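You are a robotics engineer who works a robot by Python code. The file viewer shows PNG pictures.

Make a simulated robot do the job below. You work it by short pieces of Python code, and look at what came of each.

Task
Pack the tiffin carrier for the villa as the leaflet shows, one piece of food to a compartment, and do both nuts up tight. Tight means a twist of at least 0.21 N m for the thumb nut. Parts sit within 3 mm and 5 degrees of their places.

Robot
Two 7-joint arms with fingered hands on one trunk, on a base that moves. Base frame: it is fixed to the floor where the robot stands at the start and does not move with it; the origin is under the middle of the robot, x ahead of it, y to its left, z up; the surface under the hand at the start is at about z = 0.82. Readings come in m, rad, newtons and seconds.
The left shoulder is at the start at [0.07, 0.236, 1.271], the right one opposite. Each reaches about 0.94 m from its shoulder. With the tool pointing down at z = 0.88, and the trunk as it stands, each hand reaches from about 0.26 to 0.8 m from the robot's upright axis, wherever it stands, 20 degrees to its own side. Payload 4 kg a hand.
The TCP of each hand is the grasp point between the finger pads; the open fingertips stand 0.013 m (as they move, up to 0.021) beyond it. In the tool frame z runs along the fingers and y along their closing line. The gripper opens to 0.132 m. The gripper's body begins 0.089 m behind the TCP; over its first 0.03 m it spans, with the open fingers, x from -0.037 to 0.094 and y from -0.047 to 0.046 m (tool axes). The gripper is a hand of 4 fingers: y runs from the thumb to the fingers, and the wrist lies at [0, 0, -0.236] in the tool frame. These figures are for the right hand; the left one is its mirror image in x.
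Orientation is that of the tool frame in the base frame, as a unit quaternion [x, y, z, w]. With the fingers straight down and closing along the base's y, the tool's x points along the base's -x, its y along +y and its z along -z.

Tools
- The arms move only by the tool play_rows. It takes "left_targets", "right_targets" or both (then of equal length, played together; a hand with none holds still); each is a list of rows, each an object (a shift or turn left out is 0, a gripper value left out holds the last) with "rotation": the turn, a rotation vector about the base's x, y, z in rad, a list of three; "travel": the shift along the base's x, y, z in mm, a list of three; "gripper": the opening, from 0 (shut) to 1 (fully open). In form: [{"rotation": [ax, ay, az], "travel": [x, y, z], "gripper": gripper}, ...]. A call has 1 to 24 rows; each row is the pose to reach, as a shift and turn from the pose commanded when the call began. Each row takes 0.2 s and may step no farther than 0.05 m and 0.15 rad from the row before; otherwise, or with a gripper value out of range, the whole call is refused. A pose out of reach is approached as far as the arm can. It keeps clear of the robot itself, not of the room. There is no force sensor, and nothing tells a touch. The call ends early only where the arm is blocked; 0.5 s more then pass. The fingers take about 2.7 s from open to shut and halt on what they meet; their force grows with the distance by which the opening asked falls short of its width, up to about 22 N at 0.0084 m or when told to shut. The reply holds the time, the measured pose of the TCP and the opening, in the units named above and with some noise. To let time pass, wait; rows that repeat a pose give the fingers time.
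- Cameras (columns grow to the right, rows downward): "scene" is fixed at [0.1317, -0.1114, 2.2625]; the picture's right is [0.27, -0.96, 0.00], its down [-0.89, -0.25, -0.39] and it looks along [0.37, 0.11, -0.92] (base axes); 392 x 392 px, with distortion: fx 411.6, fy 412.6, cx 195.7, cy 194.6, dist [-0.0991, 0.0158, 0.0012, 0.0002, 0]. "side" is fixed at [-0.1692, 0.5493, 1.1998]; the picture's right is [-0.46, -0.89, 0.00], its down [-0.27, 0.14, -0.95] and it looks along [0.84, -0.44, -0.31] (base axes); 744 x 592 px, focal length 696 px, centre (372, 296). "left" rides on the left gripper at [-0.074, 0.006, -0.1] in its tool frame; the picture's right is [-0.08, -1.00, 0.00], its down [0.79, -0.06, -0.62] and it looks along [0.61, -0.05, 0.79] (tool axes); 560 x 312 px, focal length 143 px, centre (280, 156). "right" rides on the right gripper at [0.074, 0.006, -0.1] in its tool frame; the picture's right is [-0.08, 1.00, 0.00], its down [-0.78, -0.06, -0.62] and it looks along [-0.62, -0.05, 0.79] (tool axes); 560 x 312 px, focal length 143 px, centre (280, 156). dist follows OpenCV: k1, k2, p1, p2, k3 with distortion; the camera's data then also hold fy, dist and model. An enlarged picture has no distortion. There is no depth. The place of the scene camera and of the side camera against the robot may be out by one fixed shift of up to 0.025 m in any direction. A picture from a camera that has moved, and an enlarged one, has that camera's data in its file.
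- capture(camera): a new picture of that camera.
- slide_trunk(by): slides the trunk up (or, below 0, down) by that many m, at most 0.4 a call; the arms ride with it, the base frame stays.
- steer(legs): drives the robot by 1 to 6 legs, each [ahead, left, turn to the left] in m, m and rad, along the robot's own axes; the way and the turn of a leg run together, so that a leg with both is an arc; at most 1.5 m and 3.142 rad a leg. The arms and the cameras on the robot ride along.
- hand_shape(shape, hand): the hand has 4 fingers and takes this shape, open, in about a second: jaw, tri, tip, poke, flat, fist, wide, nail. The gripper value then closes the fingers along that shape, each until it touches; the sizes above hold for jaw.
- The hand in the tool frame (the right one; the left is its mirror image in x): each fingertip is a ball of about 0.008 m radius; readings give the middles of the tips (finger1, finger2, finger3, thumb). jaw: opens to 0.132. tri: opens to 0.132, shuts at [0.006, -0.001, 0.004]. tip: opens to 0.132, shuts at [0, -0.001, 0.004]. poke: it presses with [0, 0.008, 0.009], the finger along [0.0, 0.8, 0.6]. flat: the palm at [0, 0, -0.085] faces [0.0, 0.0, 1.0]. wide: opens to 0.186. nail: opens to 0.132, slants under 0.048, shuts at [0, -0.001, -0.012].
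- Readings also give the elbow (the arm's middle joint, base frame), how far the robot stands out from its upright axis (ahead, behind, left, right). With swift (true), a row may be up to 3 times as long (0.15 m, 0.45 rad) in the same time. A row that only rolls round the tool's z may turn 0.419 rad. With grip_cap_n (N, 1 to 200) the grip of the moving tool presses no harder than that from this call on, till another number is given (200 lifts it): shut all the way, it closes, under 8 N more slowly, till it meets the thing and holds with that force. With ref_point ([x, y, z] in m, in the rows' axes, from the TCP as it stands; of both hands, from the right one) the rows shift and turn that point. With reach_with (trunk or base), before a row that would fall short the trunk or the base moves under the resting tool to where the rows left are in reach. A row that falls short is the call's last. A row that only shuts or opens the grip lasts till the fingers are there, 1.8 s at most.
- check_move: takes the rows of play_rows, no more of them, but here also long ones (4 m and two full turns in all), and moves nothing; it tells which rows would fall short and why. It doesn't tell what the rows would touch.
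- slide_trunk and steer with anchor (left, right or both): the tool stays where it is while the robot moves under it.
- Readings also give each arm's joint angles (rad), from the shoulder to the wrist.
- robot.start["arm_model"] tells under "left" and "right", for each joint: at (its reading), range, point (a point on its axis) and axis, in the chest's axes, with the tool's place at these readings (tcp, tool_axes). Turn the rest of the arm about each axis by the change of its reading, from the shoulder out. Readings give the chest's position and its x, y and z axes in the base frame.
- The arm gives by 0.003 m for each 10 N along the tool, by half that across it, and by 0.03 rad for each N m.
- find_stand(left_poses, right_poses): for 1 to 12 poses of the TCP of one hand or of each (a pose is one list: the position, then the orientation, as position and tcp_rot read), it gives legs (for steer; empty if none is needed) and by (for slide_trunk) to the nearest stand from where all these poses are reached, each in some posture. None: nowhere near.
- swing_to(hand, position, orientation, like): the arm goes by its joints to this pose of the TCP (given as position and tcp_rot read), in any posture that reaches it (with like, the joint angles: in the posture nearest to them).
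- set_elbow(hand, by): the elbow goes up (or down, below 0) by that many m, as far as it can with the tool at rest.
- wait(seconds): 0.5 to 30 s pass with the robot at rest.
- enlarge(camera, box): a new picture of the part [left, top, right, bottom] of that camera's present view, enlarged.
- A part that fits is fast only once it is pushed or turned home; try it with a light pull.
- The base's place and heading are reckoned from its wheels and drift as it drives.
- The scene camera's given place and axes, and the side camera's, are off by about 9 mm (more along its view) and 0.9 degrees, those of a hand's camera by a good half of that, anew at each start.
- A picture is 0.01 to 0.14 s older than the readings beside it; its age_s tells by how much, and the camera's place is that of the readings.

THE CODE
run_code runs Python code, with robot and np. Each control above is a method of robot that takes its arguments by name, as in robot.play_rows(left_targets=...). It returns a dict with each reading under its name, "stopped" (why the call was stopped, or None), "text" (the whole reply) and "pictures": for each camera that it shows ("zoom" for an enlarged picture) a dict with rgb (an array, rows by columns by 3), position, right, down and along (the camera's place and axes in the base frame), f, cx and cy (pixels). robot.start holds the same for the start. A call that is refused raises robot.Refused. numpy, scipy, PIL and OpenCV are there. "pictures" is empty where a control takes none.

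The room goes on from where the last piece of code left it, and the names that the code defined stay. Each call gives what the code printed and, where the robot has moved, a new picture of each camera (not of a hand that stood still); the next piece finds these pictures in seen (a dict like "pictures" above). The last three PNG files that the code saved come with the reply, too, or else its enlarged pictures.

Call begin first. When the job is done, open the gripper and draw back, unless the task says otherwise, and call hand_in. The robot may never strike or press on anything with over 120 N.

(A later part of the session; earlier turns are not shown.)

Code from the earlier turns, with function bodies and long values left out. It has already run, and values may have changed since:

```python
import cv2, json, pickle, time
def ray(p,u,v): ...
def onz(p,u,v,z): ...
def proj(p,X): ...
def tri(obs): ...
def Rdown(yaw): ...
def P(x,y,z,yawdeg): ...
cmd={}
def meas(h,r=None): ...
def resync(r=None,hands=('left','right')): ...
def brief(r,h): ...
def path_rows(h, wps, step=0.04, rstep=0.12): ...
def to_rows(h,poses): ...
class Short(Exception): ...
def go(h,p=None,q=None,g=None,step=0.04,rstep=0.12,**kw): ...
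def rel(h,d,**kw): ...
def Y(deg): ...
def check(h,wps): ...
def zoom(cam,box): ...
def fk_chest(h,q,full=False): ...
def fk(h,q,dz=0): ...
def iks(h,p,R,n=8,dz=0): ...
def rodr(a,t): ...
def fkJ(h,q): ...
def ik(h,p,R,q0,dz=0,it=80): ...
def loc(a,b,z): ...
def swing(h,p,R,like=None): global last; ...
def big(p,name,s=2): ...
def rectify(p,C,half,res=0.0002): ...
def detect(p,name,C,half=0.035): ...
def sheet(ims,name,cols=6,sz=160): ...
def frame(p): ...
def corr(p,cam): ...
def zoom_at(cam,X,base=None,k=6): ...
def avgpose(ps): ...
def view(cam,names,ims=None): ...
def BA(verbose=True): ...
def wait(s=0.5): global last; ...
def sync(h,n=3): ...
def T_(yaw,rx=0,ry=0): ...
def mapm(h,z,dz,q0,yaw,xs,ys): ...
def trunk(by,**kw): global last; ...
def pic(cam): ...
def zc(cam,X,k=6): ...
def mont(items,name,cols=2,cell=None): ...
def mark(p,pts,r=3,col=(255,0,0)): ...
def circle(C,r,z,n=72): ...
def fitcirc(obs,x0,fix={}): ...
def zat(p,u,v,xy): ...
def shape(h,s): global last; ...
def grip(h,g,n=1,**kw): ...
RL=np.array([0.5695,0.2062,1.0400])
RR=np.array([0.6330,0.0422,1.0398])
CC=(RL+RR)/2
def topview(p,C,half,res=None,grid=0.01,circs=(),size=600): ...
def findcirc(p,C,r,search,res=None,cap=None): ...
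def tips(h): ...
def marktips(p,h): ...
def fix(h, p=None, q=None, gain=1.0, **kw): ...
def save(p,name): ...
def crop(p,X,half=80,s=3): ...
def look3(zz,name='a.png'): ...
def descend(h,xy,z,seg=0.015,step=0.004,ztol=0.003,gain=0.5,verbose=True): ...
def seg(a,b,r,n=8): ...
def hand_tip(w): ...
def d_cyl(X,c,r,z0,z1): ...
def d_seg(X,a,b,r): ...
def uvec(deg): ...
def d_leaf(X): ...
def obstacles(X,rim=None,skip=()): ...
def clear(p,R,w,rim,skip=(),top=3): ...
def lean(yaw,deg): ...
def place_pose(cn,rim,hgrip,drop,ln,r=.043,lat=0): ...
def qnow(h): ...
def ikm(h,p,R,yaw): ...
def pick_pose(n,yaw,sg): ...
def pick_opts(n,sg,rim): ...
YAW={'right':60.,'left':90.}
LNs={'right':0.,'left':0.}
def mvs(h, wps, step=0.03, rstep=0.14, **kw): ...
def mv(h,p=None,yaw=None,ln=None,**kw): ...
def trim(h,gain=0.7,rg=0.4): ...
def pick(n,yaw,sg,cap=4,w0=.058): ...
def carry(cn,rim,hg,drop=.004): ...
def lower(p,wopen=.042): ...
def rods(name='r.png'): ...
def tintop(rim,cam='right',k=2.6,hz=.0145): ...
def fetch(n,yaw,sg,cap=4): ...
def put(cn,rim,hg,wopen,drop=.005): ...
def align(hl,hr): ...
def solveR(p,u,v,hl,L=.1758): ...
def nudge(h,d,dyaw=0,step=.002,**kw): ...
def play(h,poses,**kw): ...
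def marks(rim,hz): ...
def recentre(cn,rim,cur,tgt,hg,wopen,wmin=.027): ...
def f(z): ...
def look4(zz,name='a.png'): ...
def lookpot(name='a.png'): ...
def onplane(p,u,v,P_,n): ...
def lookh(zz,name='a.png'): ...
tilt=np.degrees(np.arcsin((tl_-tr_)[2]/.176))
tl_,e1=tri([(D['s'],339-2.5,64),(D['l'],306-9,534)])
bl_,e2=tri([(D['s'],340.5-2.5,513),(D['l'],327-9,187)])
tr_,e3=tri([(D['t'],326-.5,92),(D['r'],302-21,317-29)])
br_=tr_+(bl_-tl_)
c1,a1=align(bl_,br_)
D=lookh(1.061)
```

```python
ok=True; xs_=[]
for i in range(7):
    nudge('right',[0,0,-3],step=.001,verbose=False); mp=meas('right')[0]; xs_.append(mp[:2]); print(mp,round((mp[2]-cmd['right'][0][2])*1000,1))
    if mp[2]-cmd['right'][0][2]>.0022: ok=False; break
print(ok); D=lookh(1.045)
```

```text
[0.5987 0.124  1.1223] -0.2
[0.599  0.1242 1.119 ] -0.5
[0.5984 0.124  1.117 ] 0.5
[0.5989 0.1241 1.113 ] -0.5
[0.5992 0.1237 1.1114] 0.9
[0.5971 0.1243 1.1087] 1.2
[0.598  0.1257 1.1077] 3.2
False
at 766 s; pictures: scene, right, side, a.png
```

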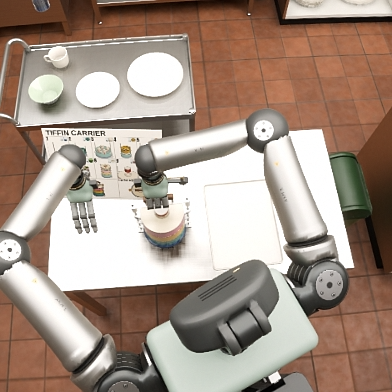

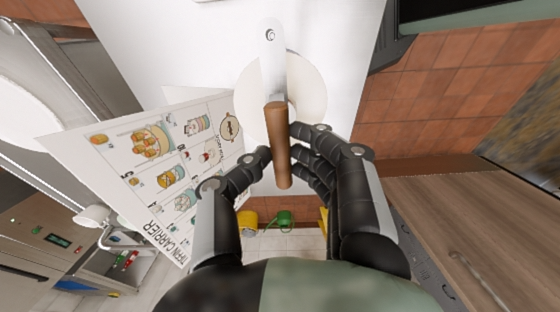

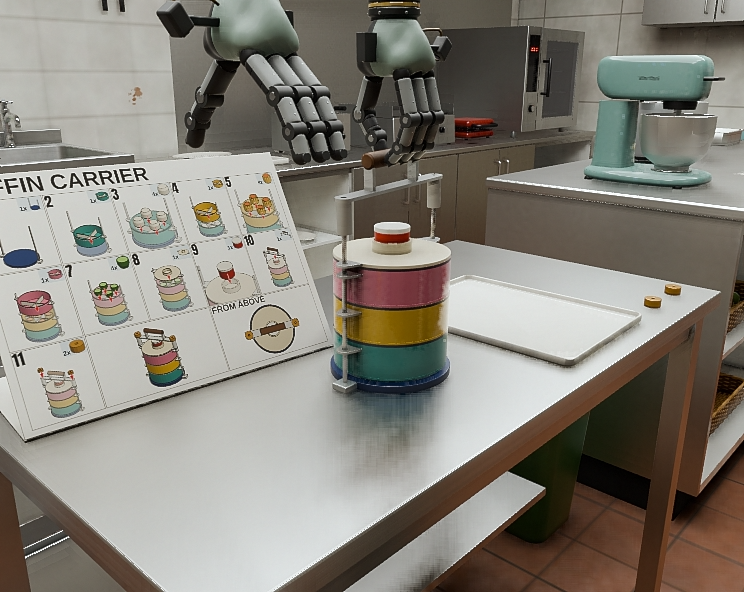

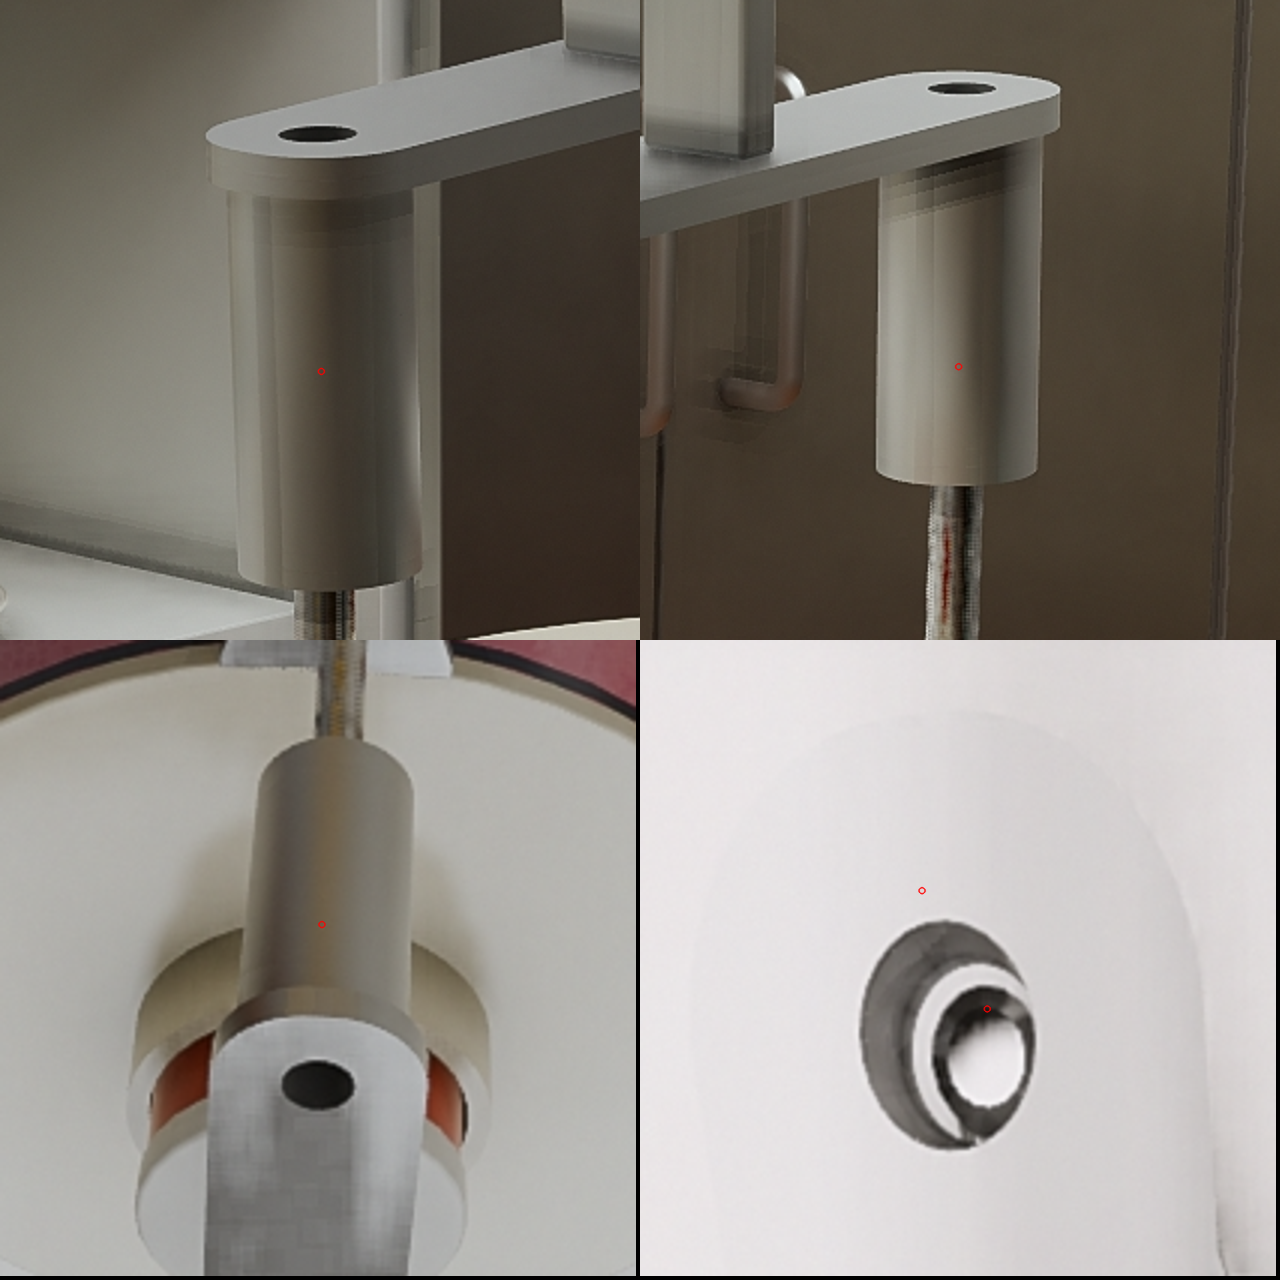

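```python
nudge('right',[0,0,4.5],step=.0015); wait(.6)
D=lookh(1.045)
```

```text
t=767.1 right p=[0.5982 0.1249 1.1086] rpy=[  0.02   0.99 110.78] w=0.0161 q=[ 2.021  0.178 -2.063  1.651 -1.147  0.41   0.248] stop=None err mm [-0.8  0.7 -0.4]
at 768 s; pictures: scene, side, a.png
```

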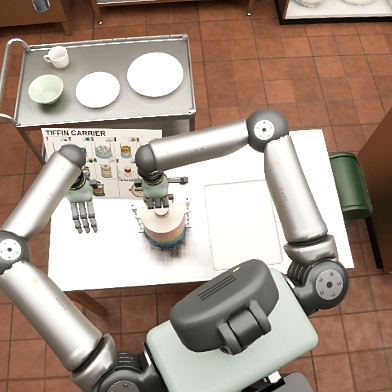

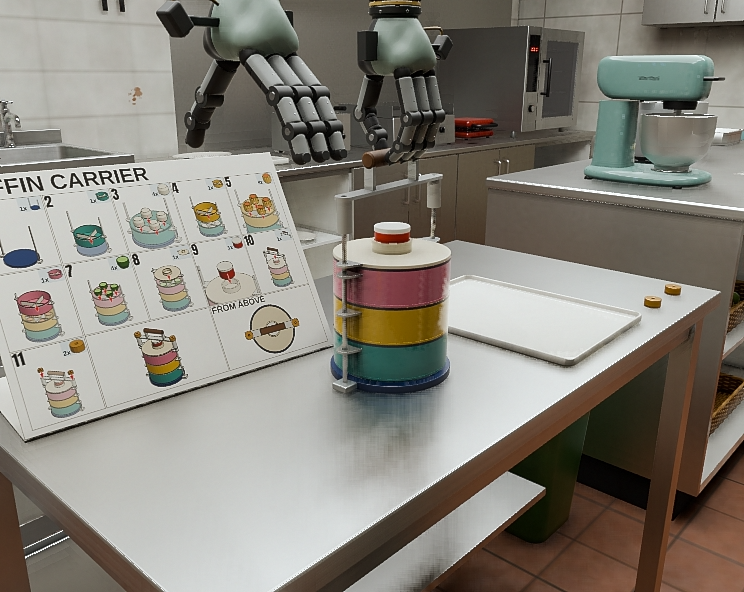

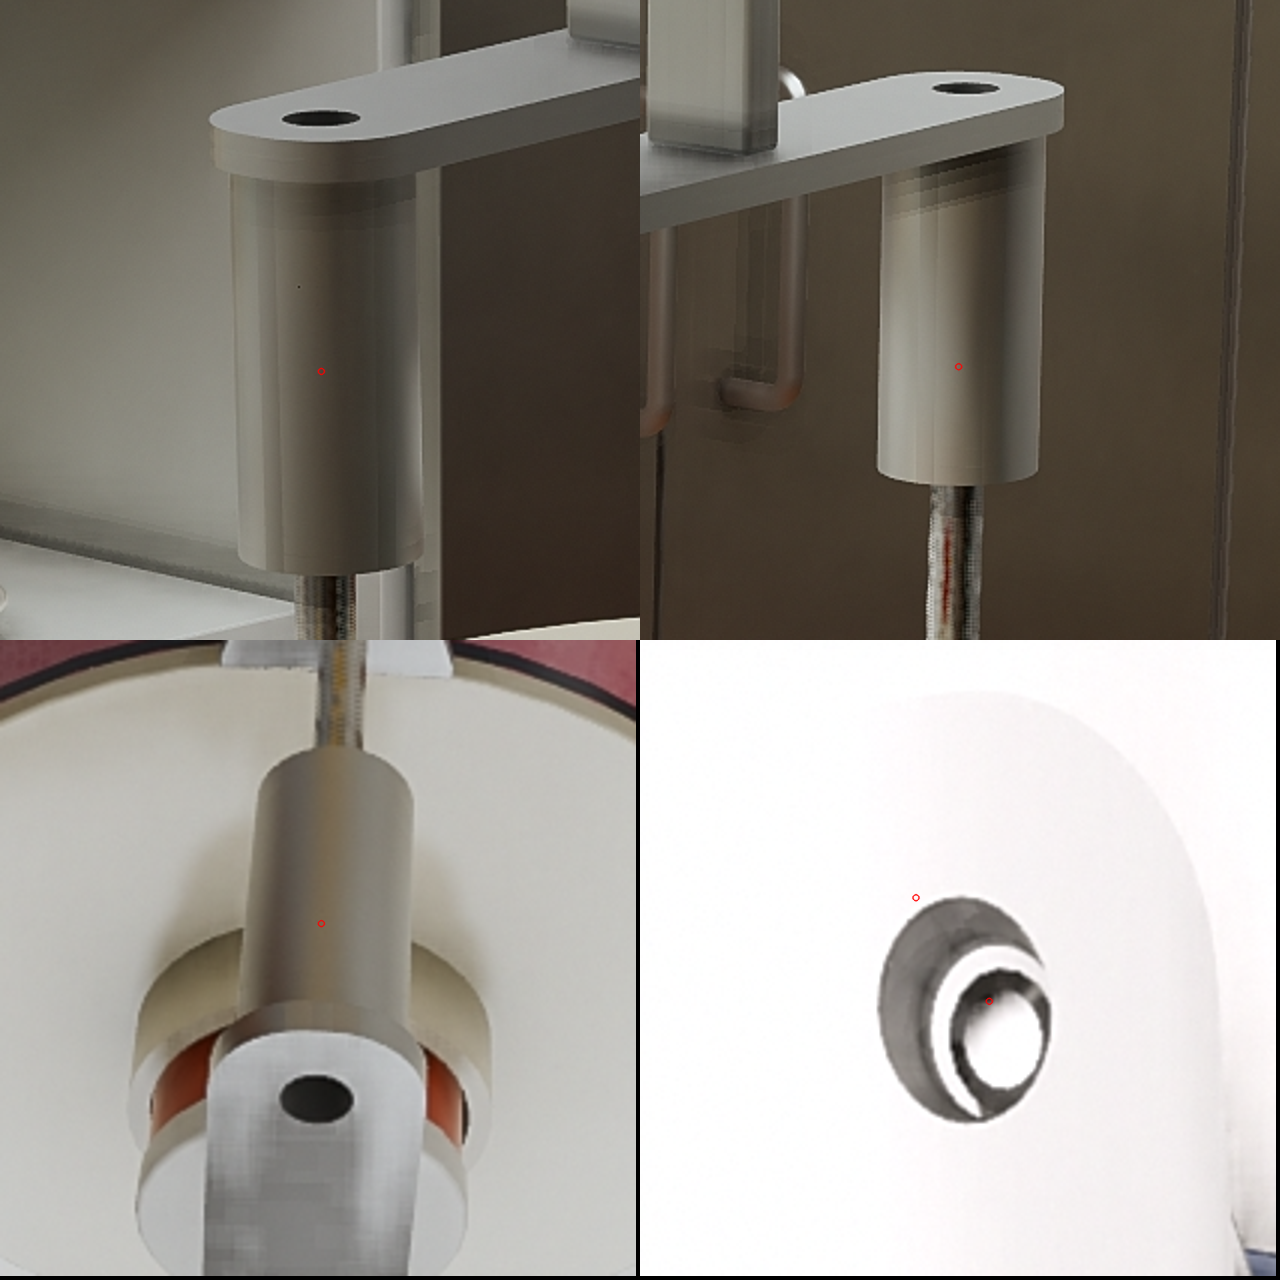

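```python
def pivot(h,Pv,dl,d=(0,0,0),dyaw=0,n=4):
    p0=cmd[h][0]; R0=lean(YAW[h],LNs[h]); R1=lean(YAW[h]+dyaw,LNs[h]+dl)
    p1=Pv+(R1*R0.inv()).apply(p0-Pv)+np.array(d)/1000.
    return mv(h,p1,YAW[h]+dyaw,LNs[h]+dl,step=max(np.linalg.norm(p1-p0)/n,1e-4))
print(cmd['right'][0])
pivot('right',np.r_[CC[:2],1.045],-1.7,(0,.2,4.2)); wait(.6)
print(cmd['right'][0])
D=lookh(1.048)
```

```text
[0.599  0.1242 1.109 ]
t=768.8 right p=[0.5999 0.1232 1.1125] rpy=[ -0.12  -0.64 110.62] w=0.0153 q=[ 2.026  0.213 -2.053  1.679 -1.136  0.394  0.251] stop=None err mm [ 0.2  0.6 -0.7]
[0.5997 0.1226 1.1132]
at 769 s; pictures: scene, right, side, a.png
```

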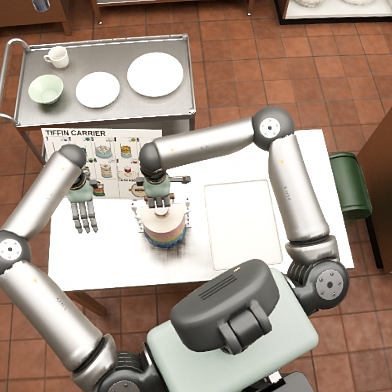

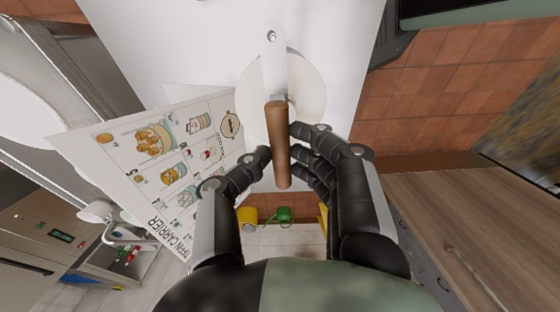

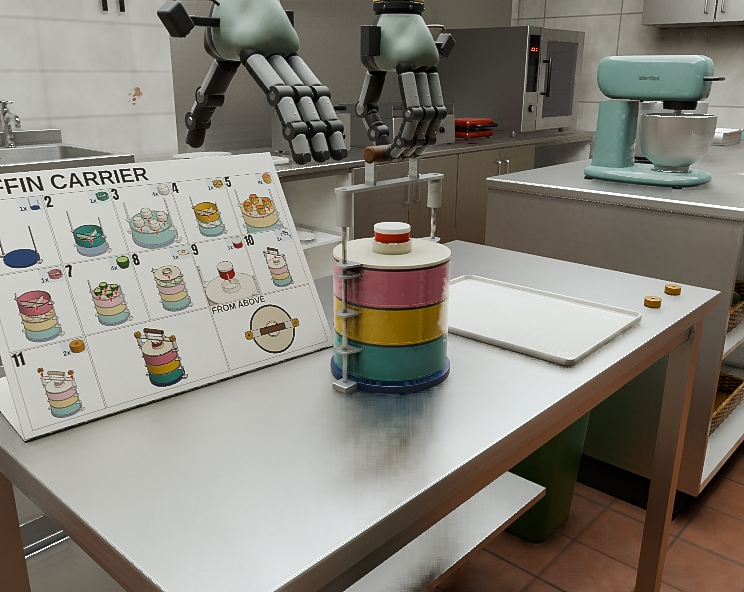

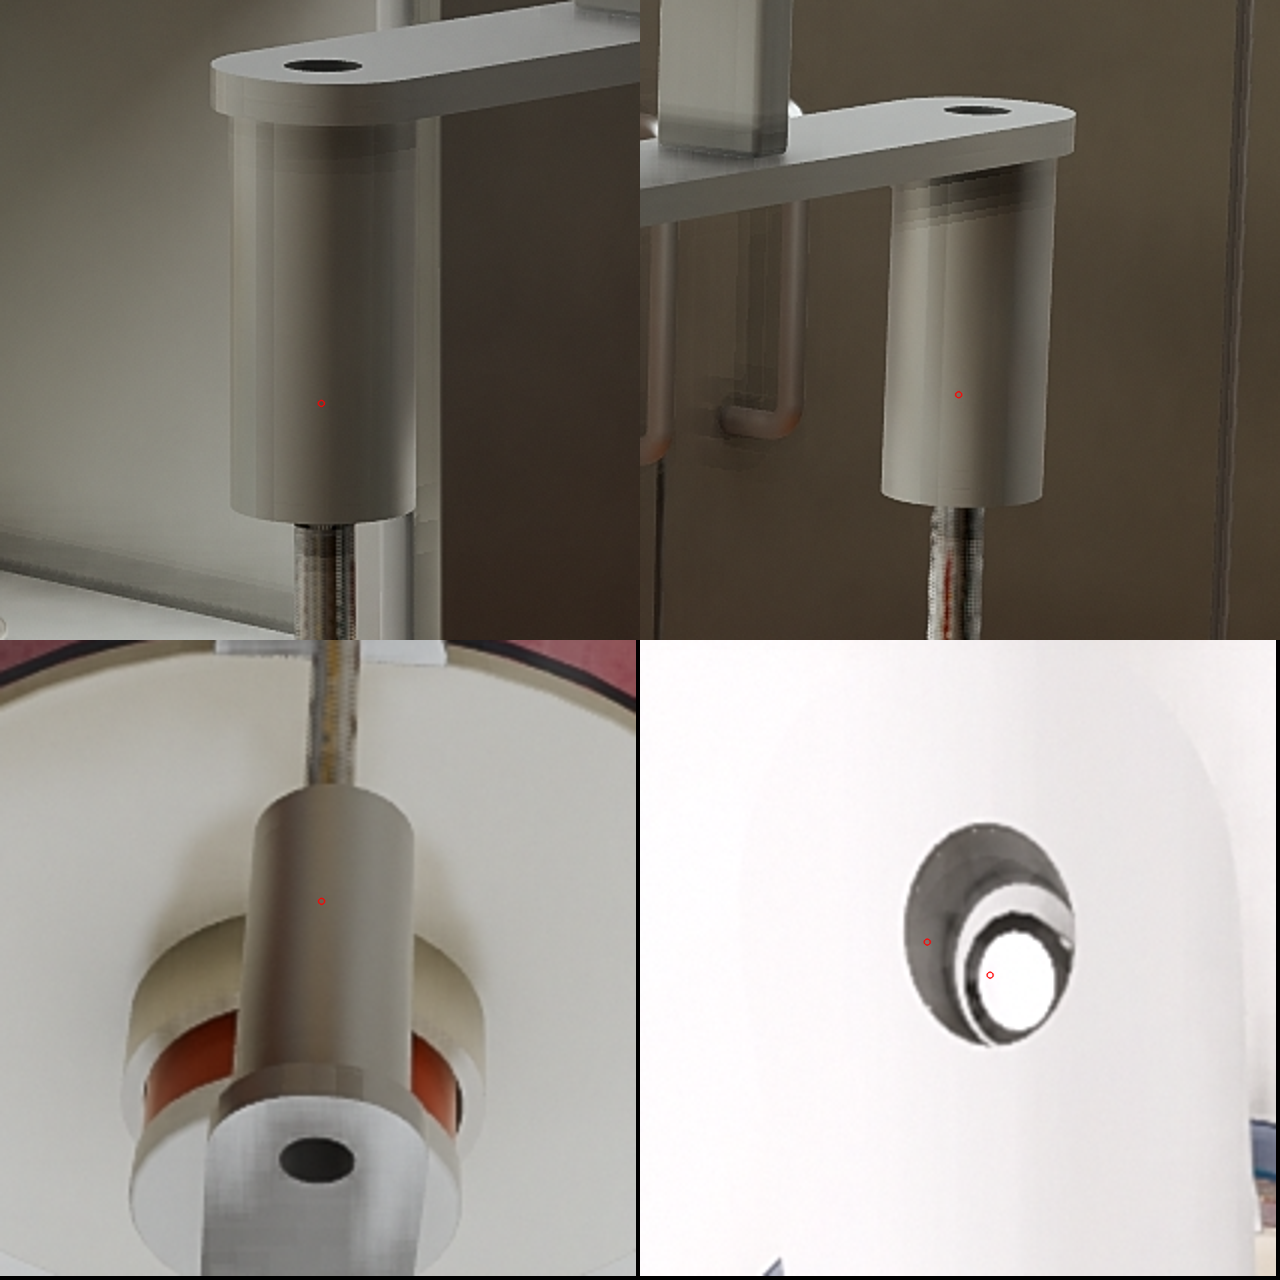

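```python
def holez(Rd,zg):
    X=np.r_[Rd[:2],zg]; p=zc('side',X); u,v=proj(p,X)[0]; g=np.asarray(p['rgb']).astype(np.float32).mean(2)
    hw=.0037*p['f']/((X-p['position'])@p['along'])
    k1=cv2.blur(g,(int(hw*1.3),3)); sc_=np.minimum(np.roll(k1,6,0),np.roll(k1,-6,0))-k1
    sc_=np.minimum(sc_,np.minimum(np.roll(cv2.blur(g,(5,3)),int(hw+5),1),np.roll(cv2.blur(g,(5,3)),-int(hw+5),1))-k1)
    u0,v0=int(u)-10,int(v)-32; w=sc_[v0:v0+64,u0:u0+20]; i,j=np.unravel_index(np.argmax(w),w.shape)
    return zat(p,u0+j+.5,v0+i+.5,Rd)[2]
def ends():
    zg=meas('right')[0][2]-.0403
    return holez(RL,zg),holez(RR,zg)
print(ends())
nudge('right',[0,.35,0],.25); wait(.6)
ok=True
for i in range(6):
    nudge('right',[0,0,-1.6],step=.0008,verbose=False); mp=meas('right')[0]; a,b=ends(); print(mp,round((mp[2]-cmd['right'][0][2])*1000,1),round(a,4),round(b,4))
    if mp[2]-cmd['right'][0][2]>.0022 or abs(a-b)>.002: ok=False; break
print(ok); D=lookh(1.042)
```

```text
(np.float64(1.0725624649118566), np.float64(1.0712090143362294))
t=769.7 right p=[0.5998 0.1236 1.1126] rpy=[ -0.09  -0.48 110.62] w=0.0153 q=[ 2.028  0.211 -2.053  1.679 -1.136  0.394  0.25 ] stop=None err mm [ 0.1  0.7 -0.6]
[0.5989 0.1228 1.112 ] 0.4 1.072 1.0706
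[0.5999 0.1231 1.1108] 0.8 1.0711 1.069
False
at 772 s; pictures: scene, side, a.png
```

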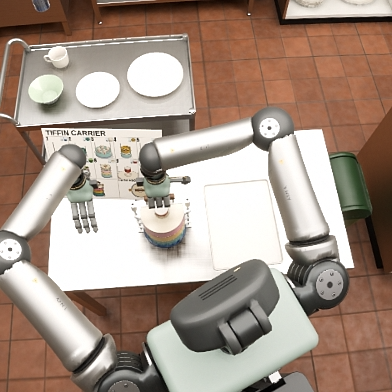

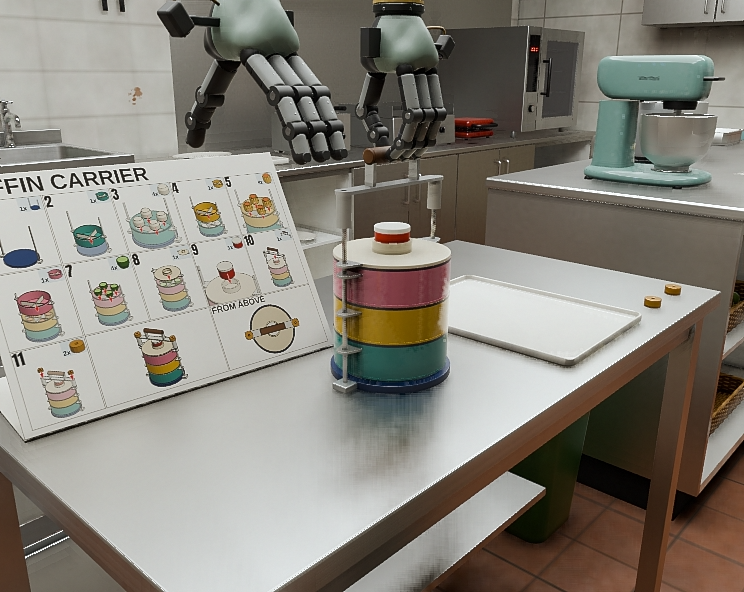

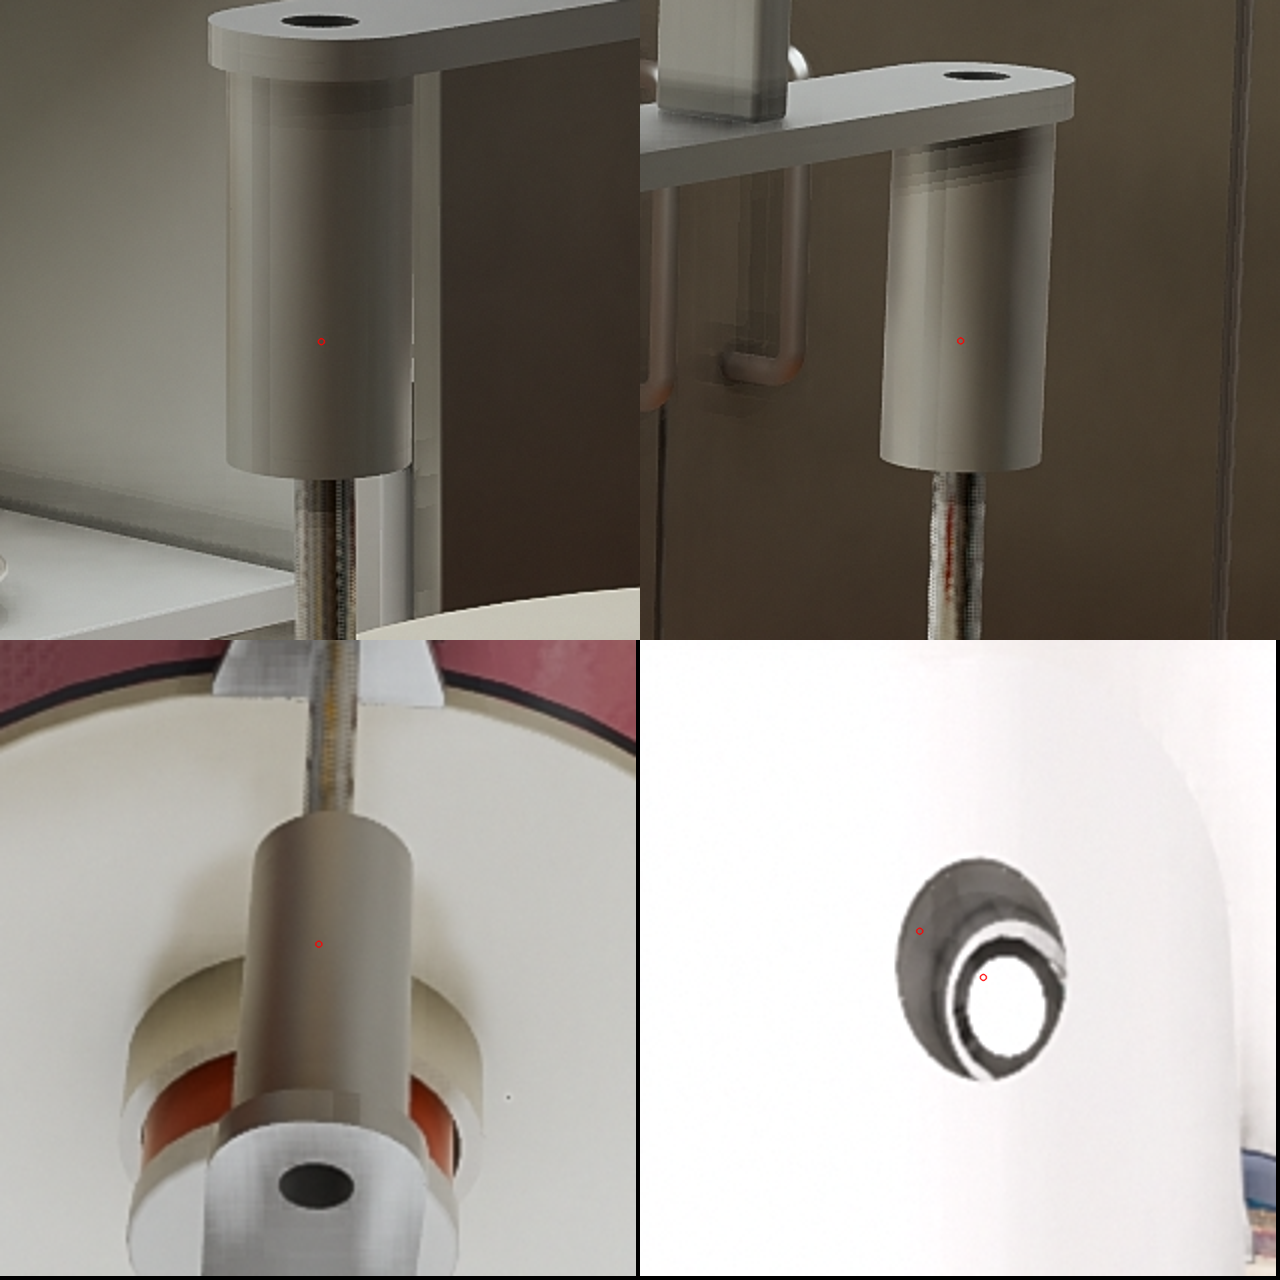

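```python
nudge('right',[.1,-.5,0.3]); wait(.6); print(ends())
ok=True
for i in range(5):
    nudge('right',[0,0,-1.5],step=.0008,verbose=False); mp=meas('right')[0]; a,b=ends(); print(mp,round((mp[2]-cmd['right'][0][2])*1000,1),round(a,4),round(b,4))
    if mp[2]-cmd['right'][0][2]>.0025 or abs(a-b)>.003: ok=False; break
print(ok); D=lookh(1.040)
```

```text
t=771.8 right p=[0.5999 0.1232 1.1107] rpy=[ -0.09  -0.48 110.62] w=0.0153 q=[ 2.023  0.209 -2.054  1.677 -1.133  0.391  0.25 ] stop=None err mm [0.1 0.8 0.4]
(np.float64(1.0699056768449302), np.float64(1.0685892033452777))
[0.6    0.1233 1.1087] -0.1 1.0695 1.0681
[0.5999 0.1223 1.1067] -0.6 1.068 1.0655
[0.5998 0.1221 1.1058] 0.0 1.0663 1.0642
[0.5998 0.122  1.1044] 0.1 1.0646 1.0629
[0.5998 0.1228 1.1022] -0.6 1.0626 1.0609
True
at 775 s; pictures: scene, right, side, a.png
```

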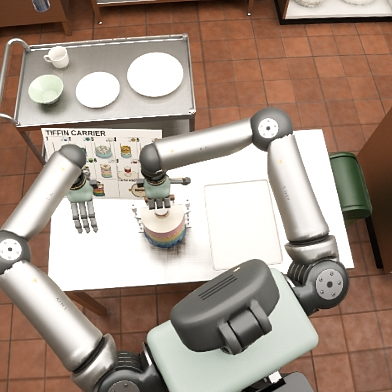

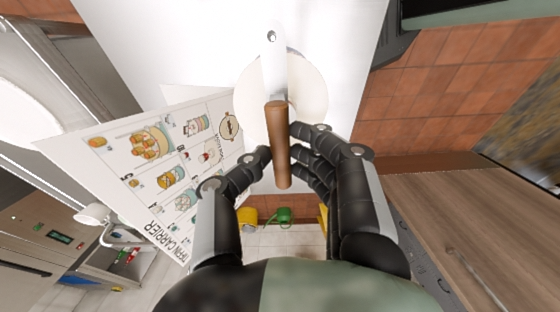

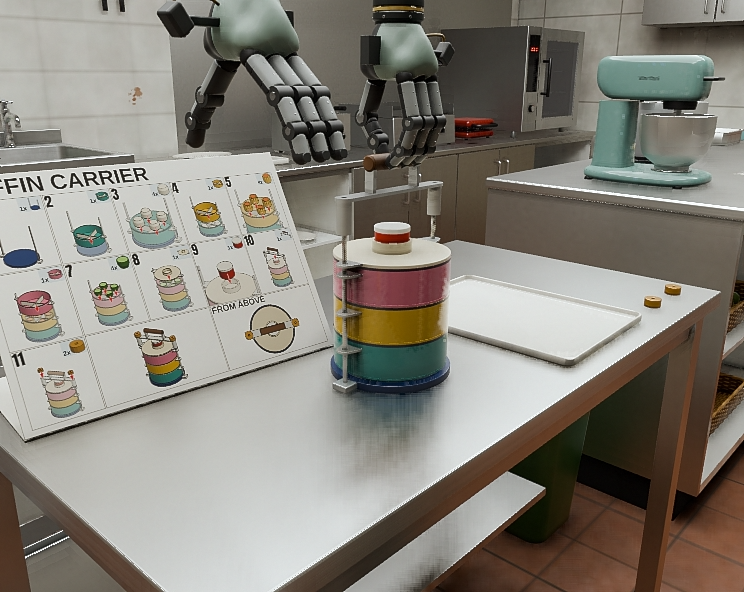

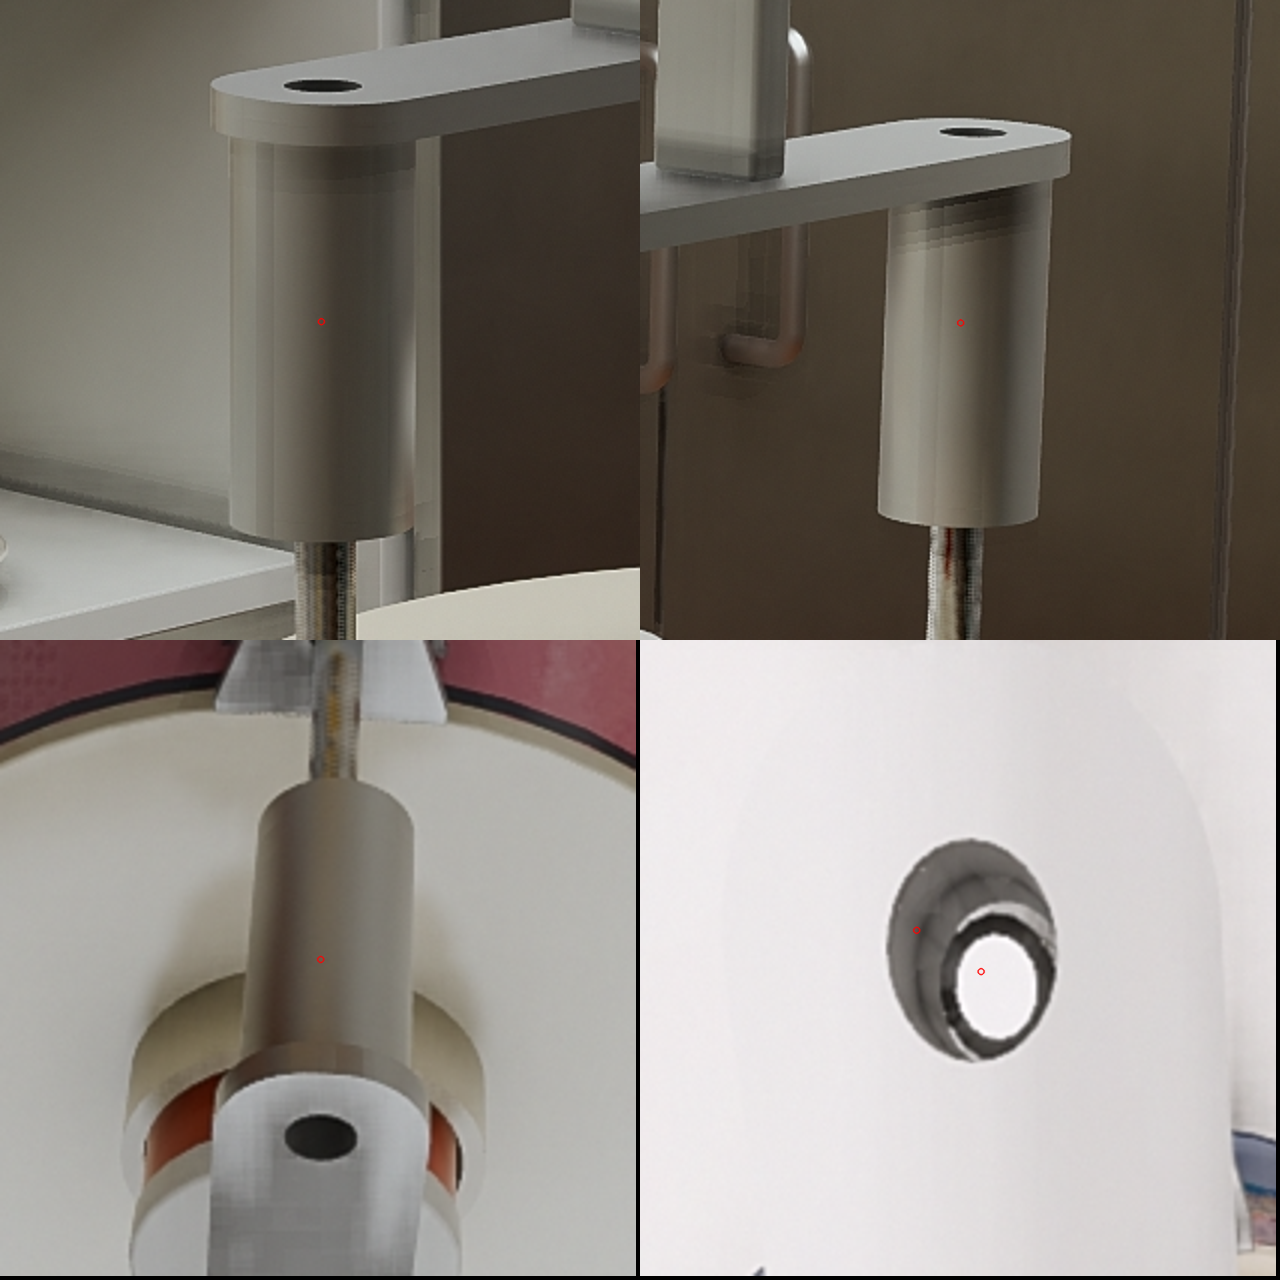

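```python
pivot('right',np.r_[CC[:2],1.03],0.4,(0,0,-1))
ok=True
while cmd['right'][0][2]>1.0655:
    nudge('right',[0,0,-3 if cmd['right'][0][2]>1.072 else -1.5],step=.001,verbose=False); mp=meas('right')[0]
    a,b=ends() if mp[2]>1.084 else (0,0); print(mp,round((mp[2]-cmd['right'][0][2])*1000,1),round(a,4),round(b,4))
    if mp[2]-cmd['right'][0][2]>.0022 or abs(a-b)>.003: ok=False; break
print(ok); D=lookh(1.012)
```

```text
t=776.4 right p=[0.5996 0.1232 1.1006] rpy=[ -0.09  -0.48 110.62] w=0.0161 q=[ 2.005  0.208 -2.061  1.676 -1.126  0.374  0.251] stop=None err mm [ 0.   0.3 -1.2]
[0.5996 0.1222 1.0987] -0.1 1.059 1.0558
False
at 777 s; pictures: scene, right, side, a.png
```

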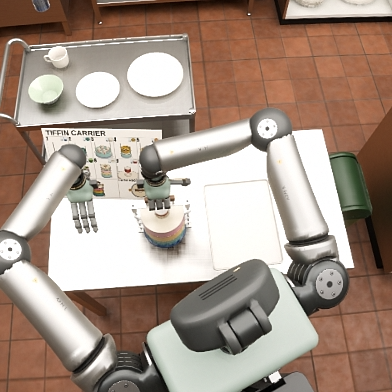

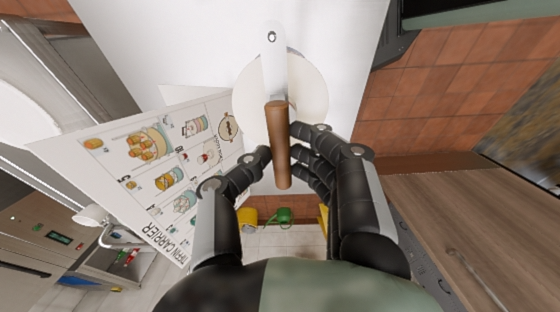

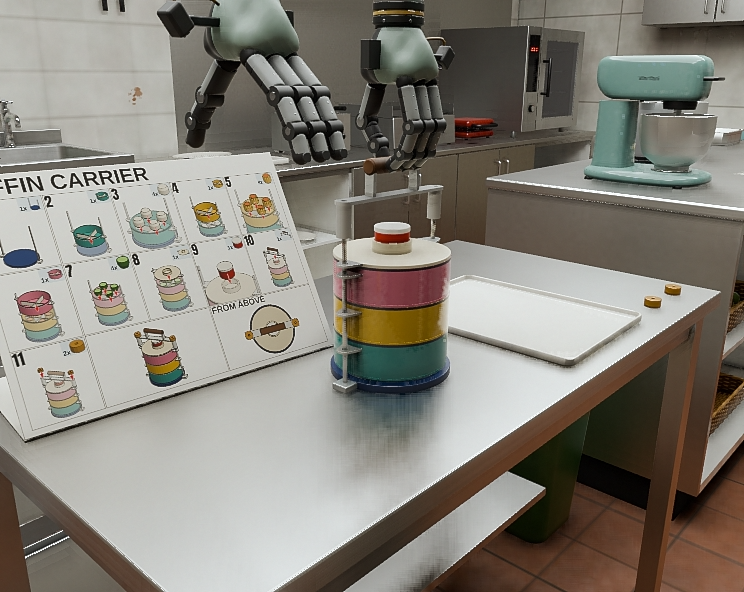

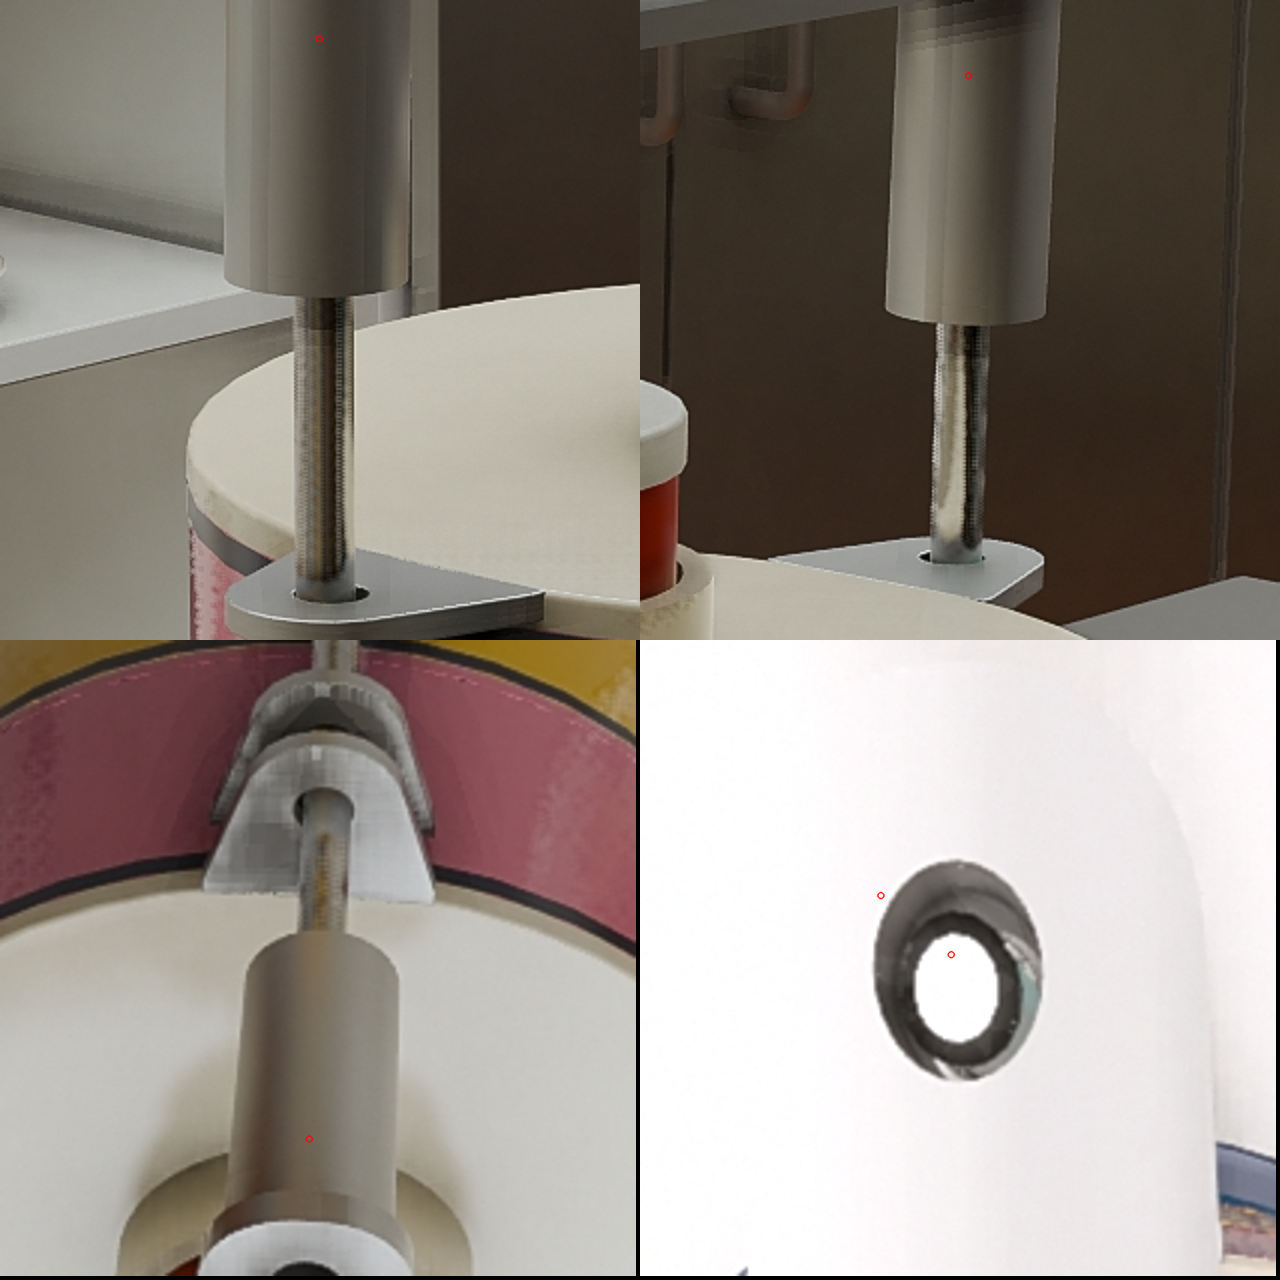

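```python
pivot('right',np.r_[CC[:2],1.057],0.7,(0,0,0),.15); wait(.6); print(ends())
D=lookh(1.030)
```

```text
t=778.6 right p=[0.5986 0.1236 1.0999] rpy=[  0.03   0.16 111.35] w=0.0166 q=[ 2.002  0.194 -2.065  1.662 -1.131  0.382  0.239] stop=None err mm [-0.8  0.2  1.1]
(np.float64(1.0584128493881333), np.float64(1.0570926145162978))
at 779 s; pictures: scene, side, a.png
```

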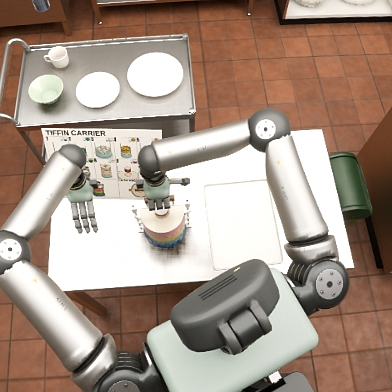

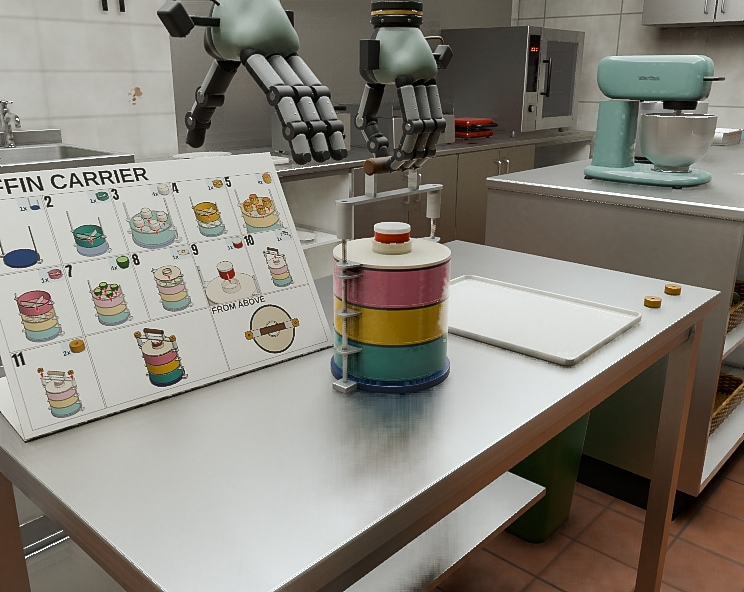

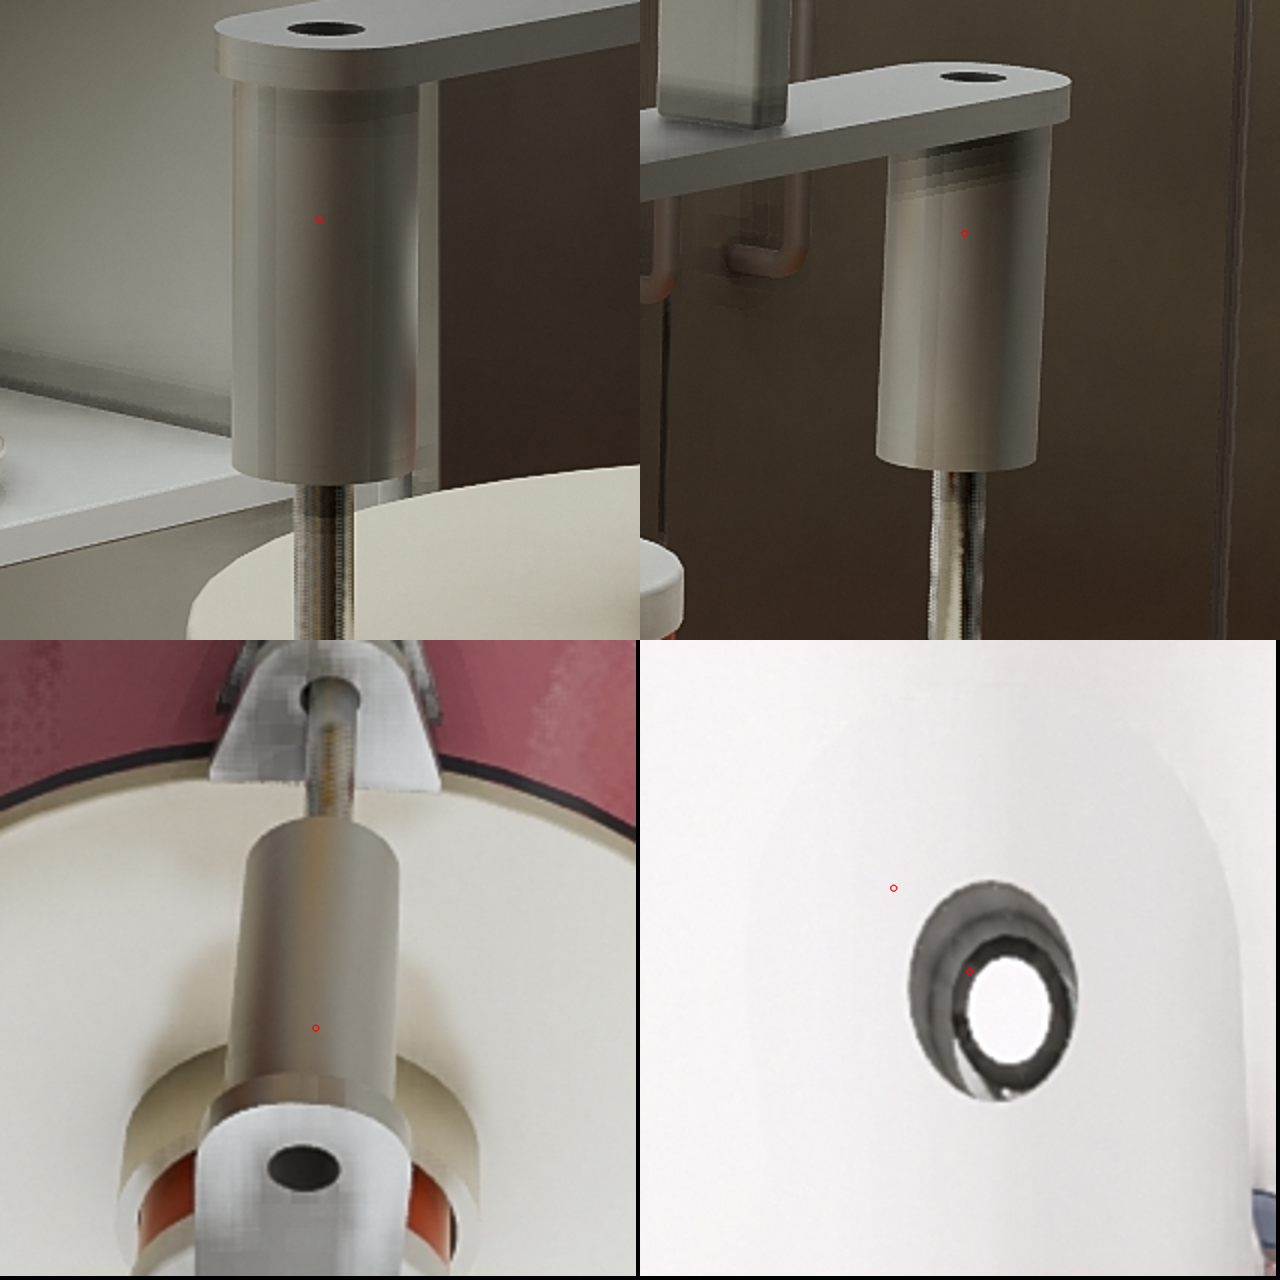

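```python
nudge('right',[.3,.1,0],-.1,verbose=False)
ok=True
while cmd['right'][0][2]>1.0655:
    nudge('right',[0,0,-3 if cmd['right'][0][2]>1.072 else -1.5],step=.001,verbose=False); mp=meas('right')[0]
    a,b=ends() if mp[2]>1.084 else (0,0); print(mp,round((mp[2]-cmd['right'][0][2])*1000,1),round(a,4),round(b,4))
    if mp[2]-cmd['right'][0][2]>.0022 or abs(a-b)>.0045: ok=False; break
print(ok); D=lookh(1.012)
```

```text
[0.5993 0.1229 1.0948] -1.0 1.0557 1.0544
[0.5999 0.124  1.0924] -0.4 1.0524 1.0515
[0.5982 0.1244 1.091 ] 1.2 1.0489 1.0498
[0.5983 0.1227 1.0865] -0.3 1.0456 1.0464
[0.5996 0.122  1.0838] -0.0 0 0
[0.6    0.124  1.0794] -1.4 0 0
[0.5983 0.124  1.0777] -0.1 0 0
[0.6008 0.1236 1.0751] 0.3 0 0
[0.5992 0.1241 1.0721] 0.3 0 0
[0.6003 0.123  1.0698] -0.5 0 0
[0.6001 0.1223 1.0688] -0.0 0 0
[0.5998 0.1226 1.0684] 1.1 0 0
[0.5999 0.1247 1.0681] 2.3 0 0
False
at 790 s; pictures: scene, right, side, a.png
```

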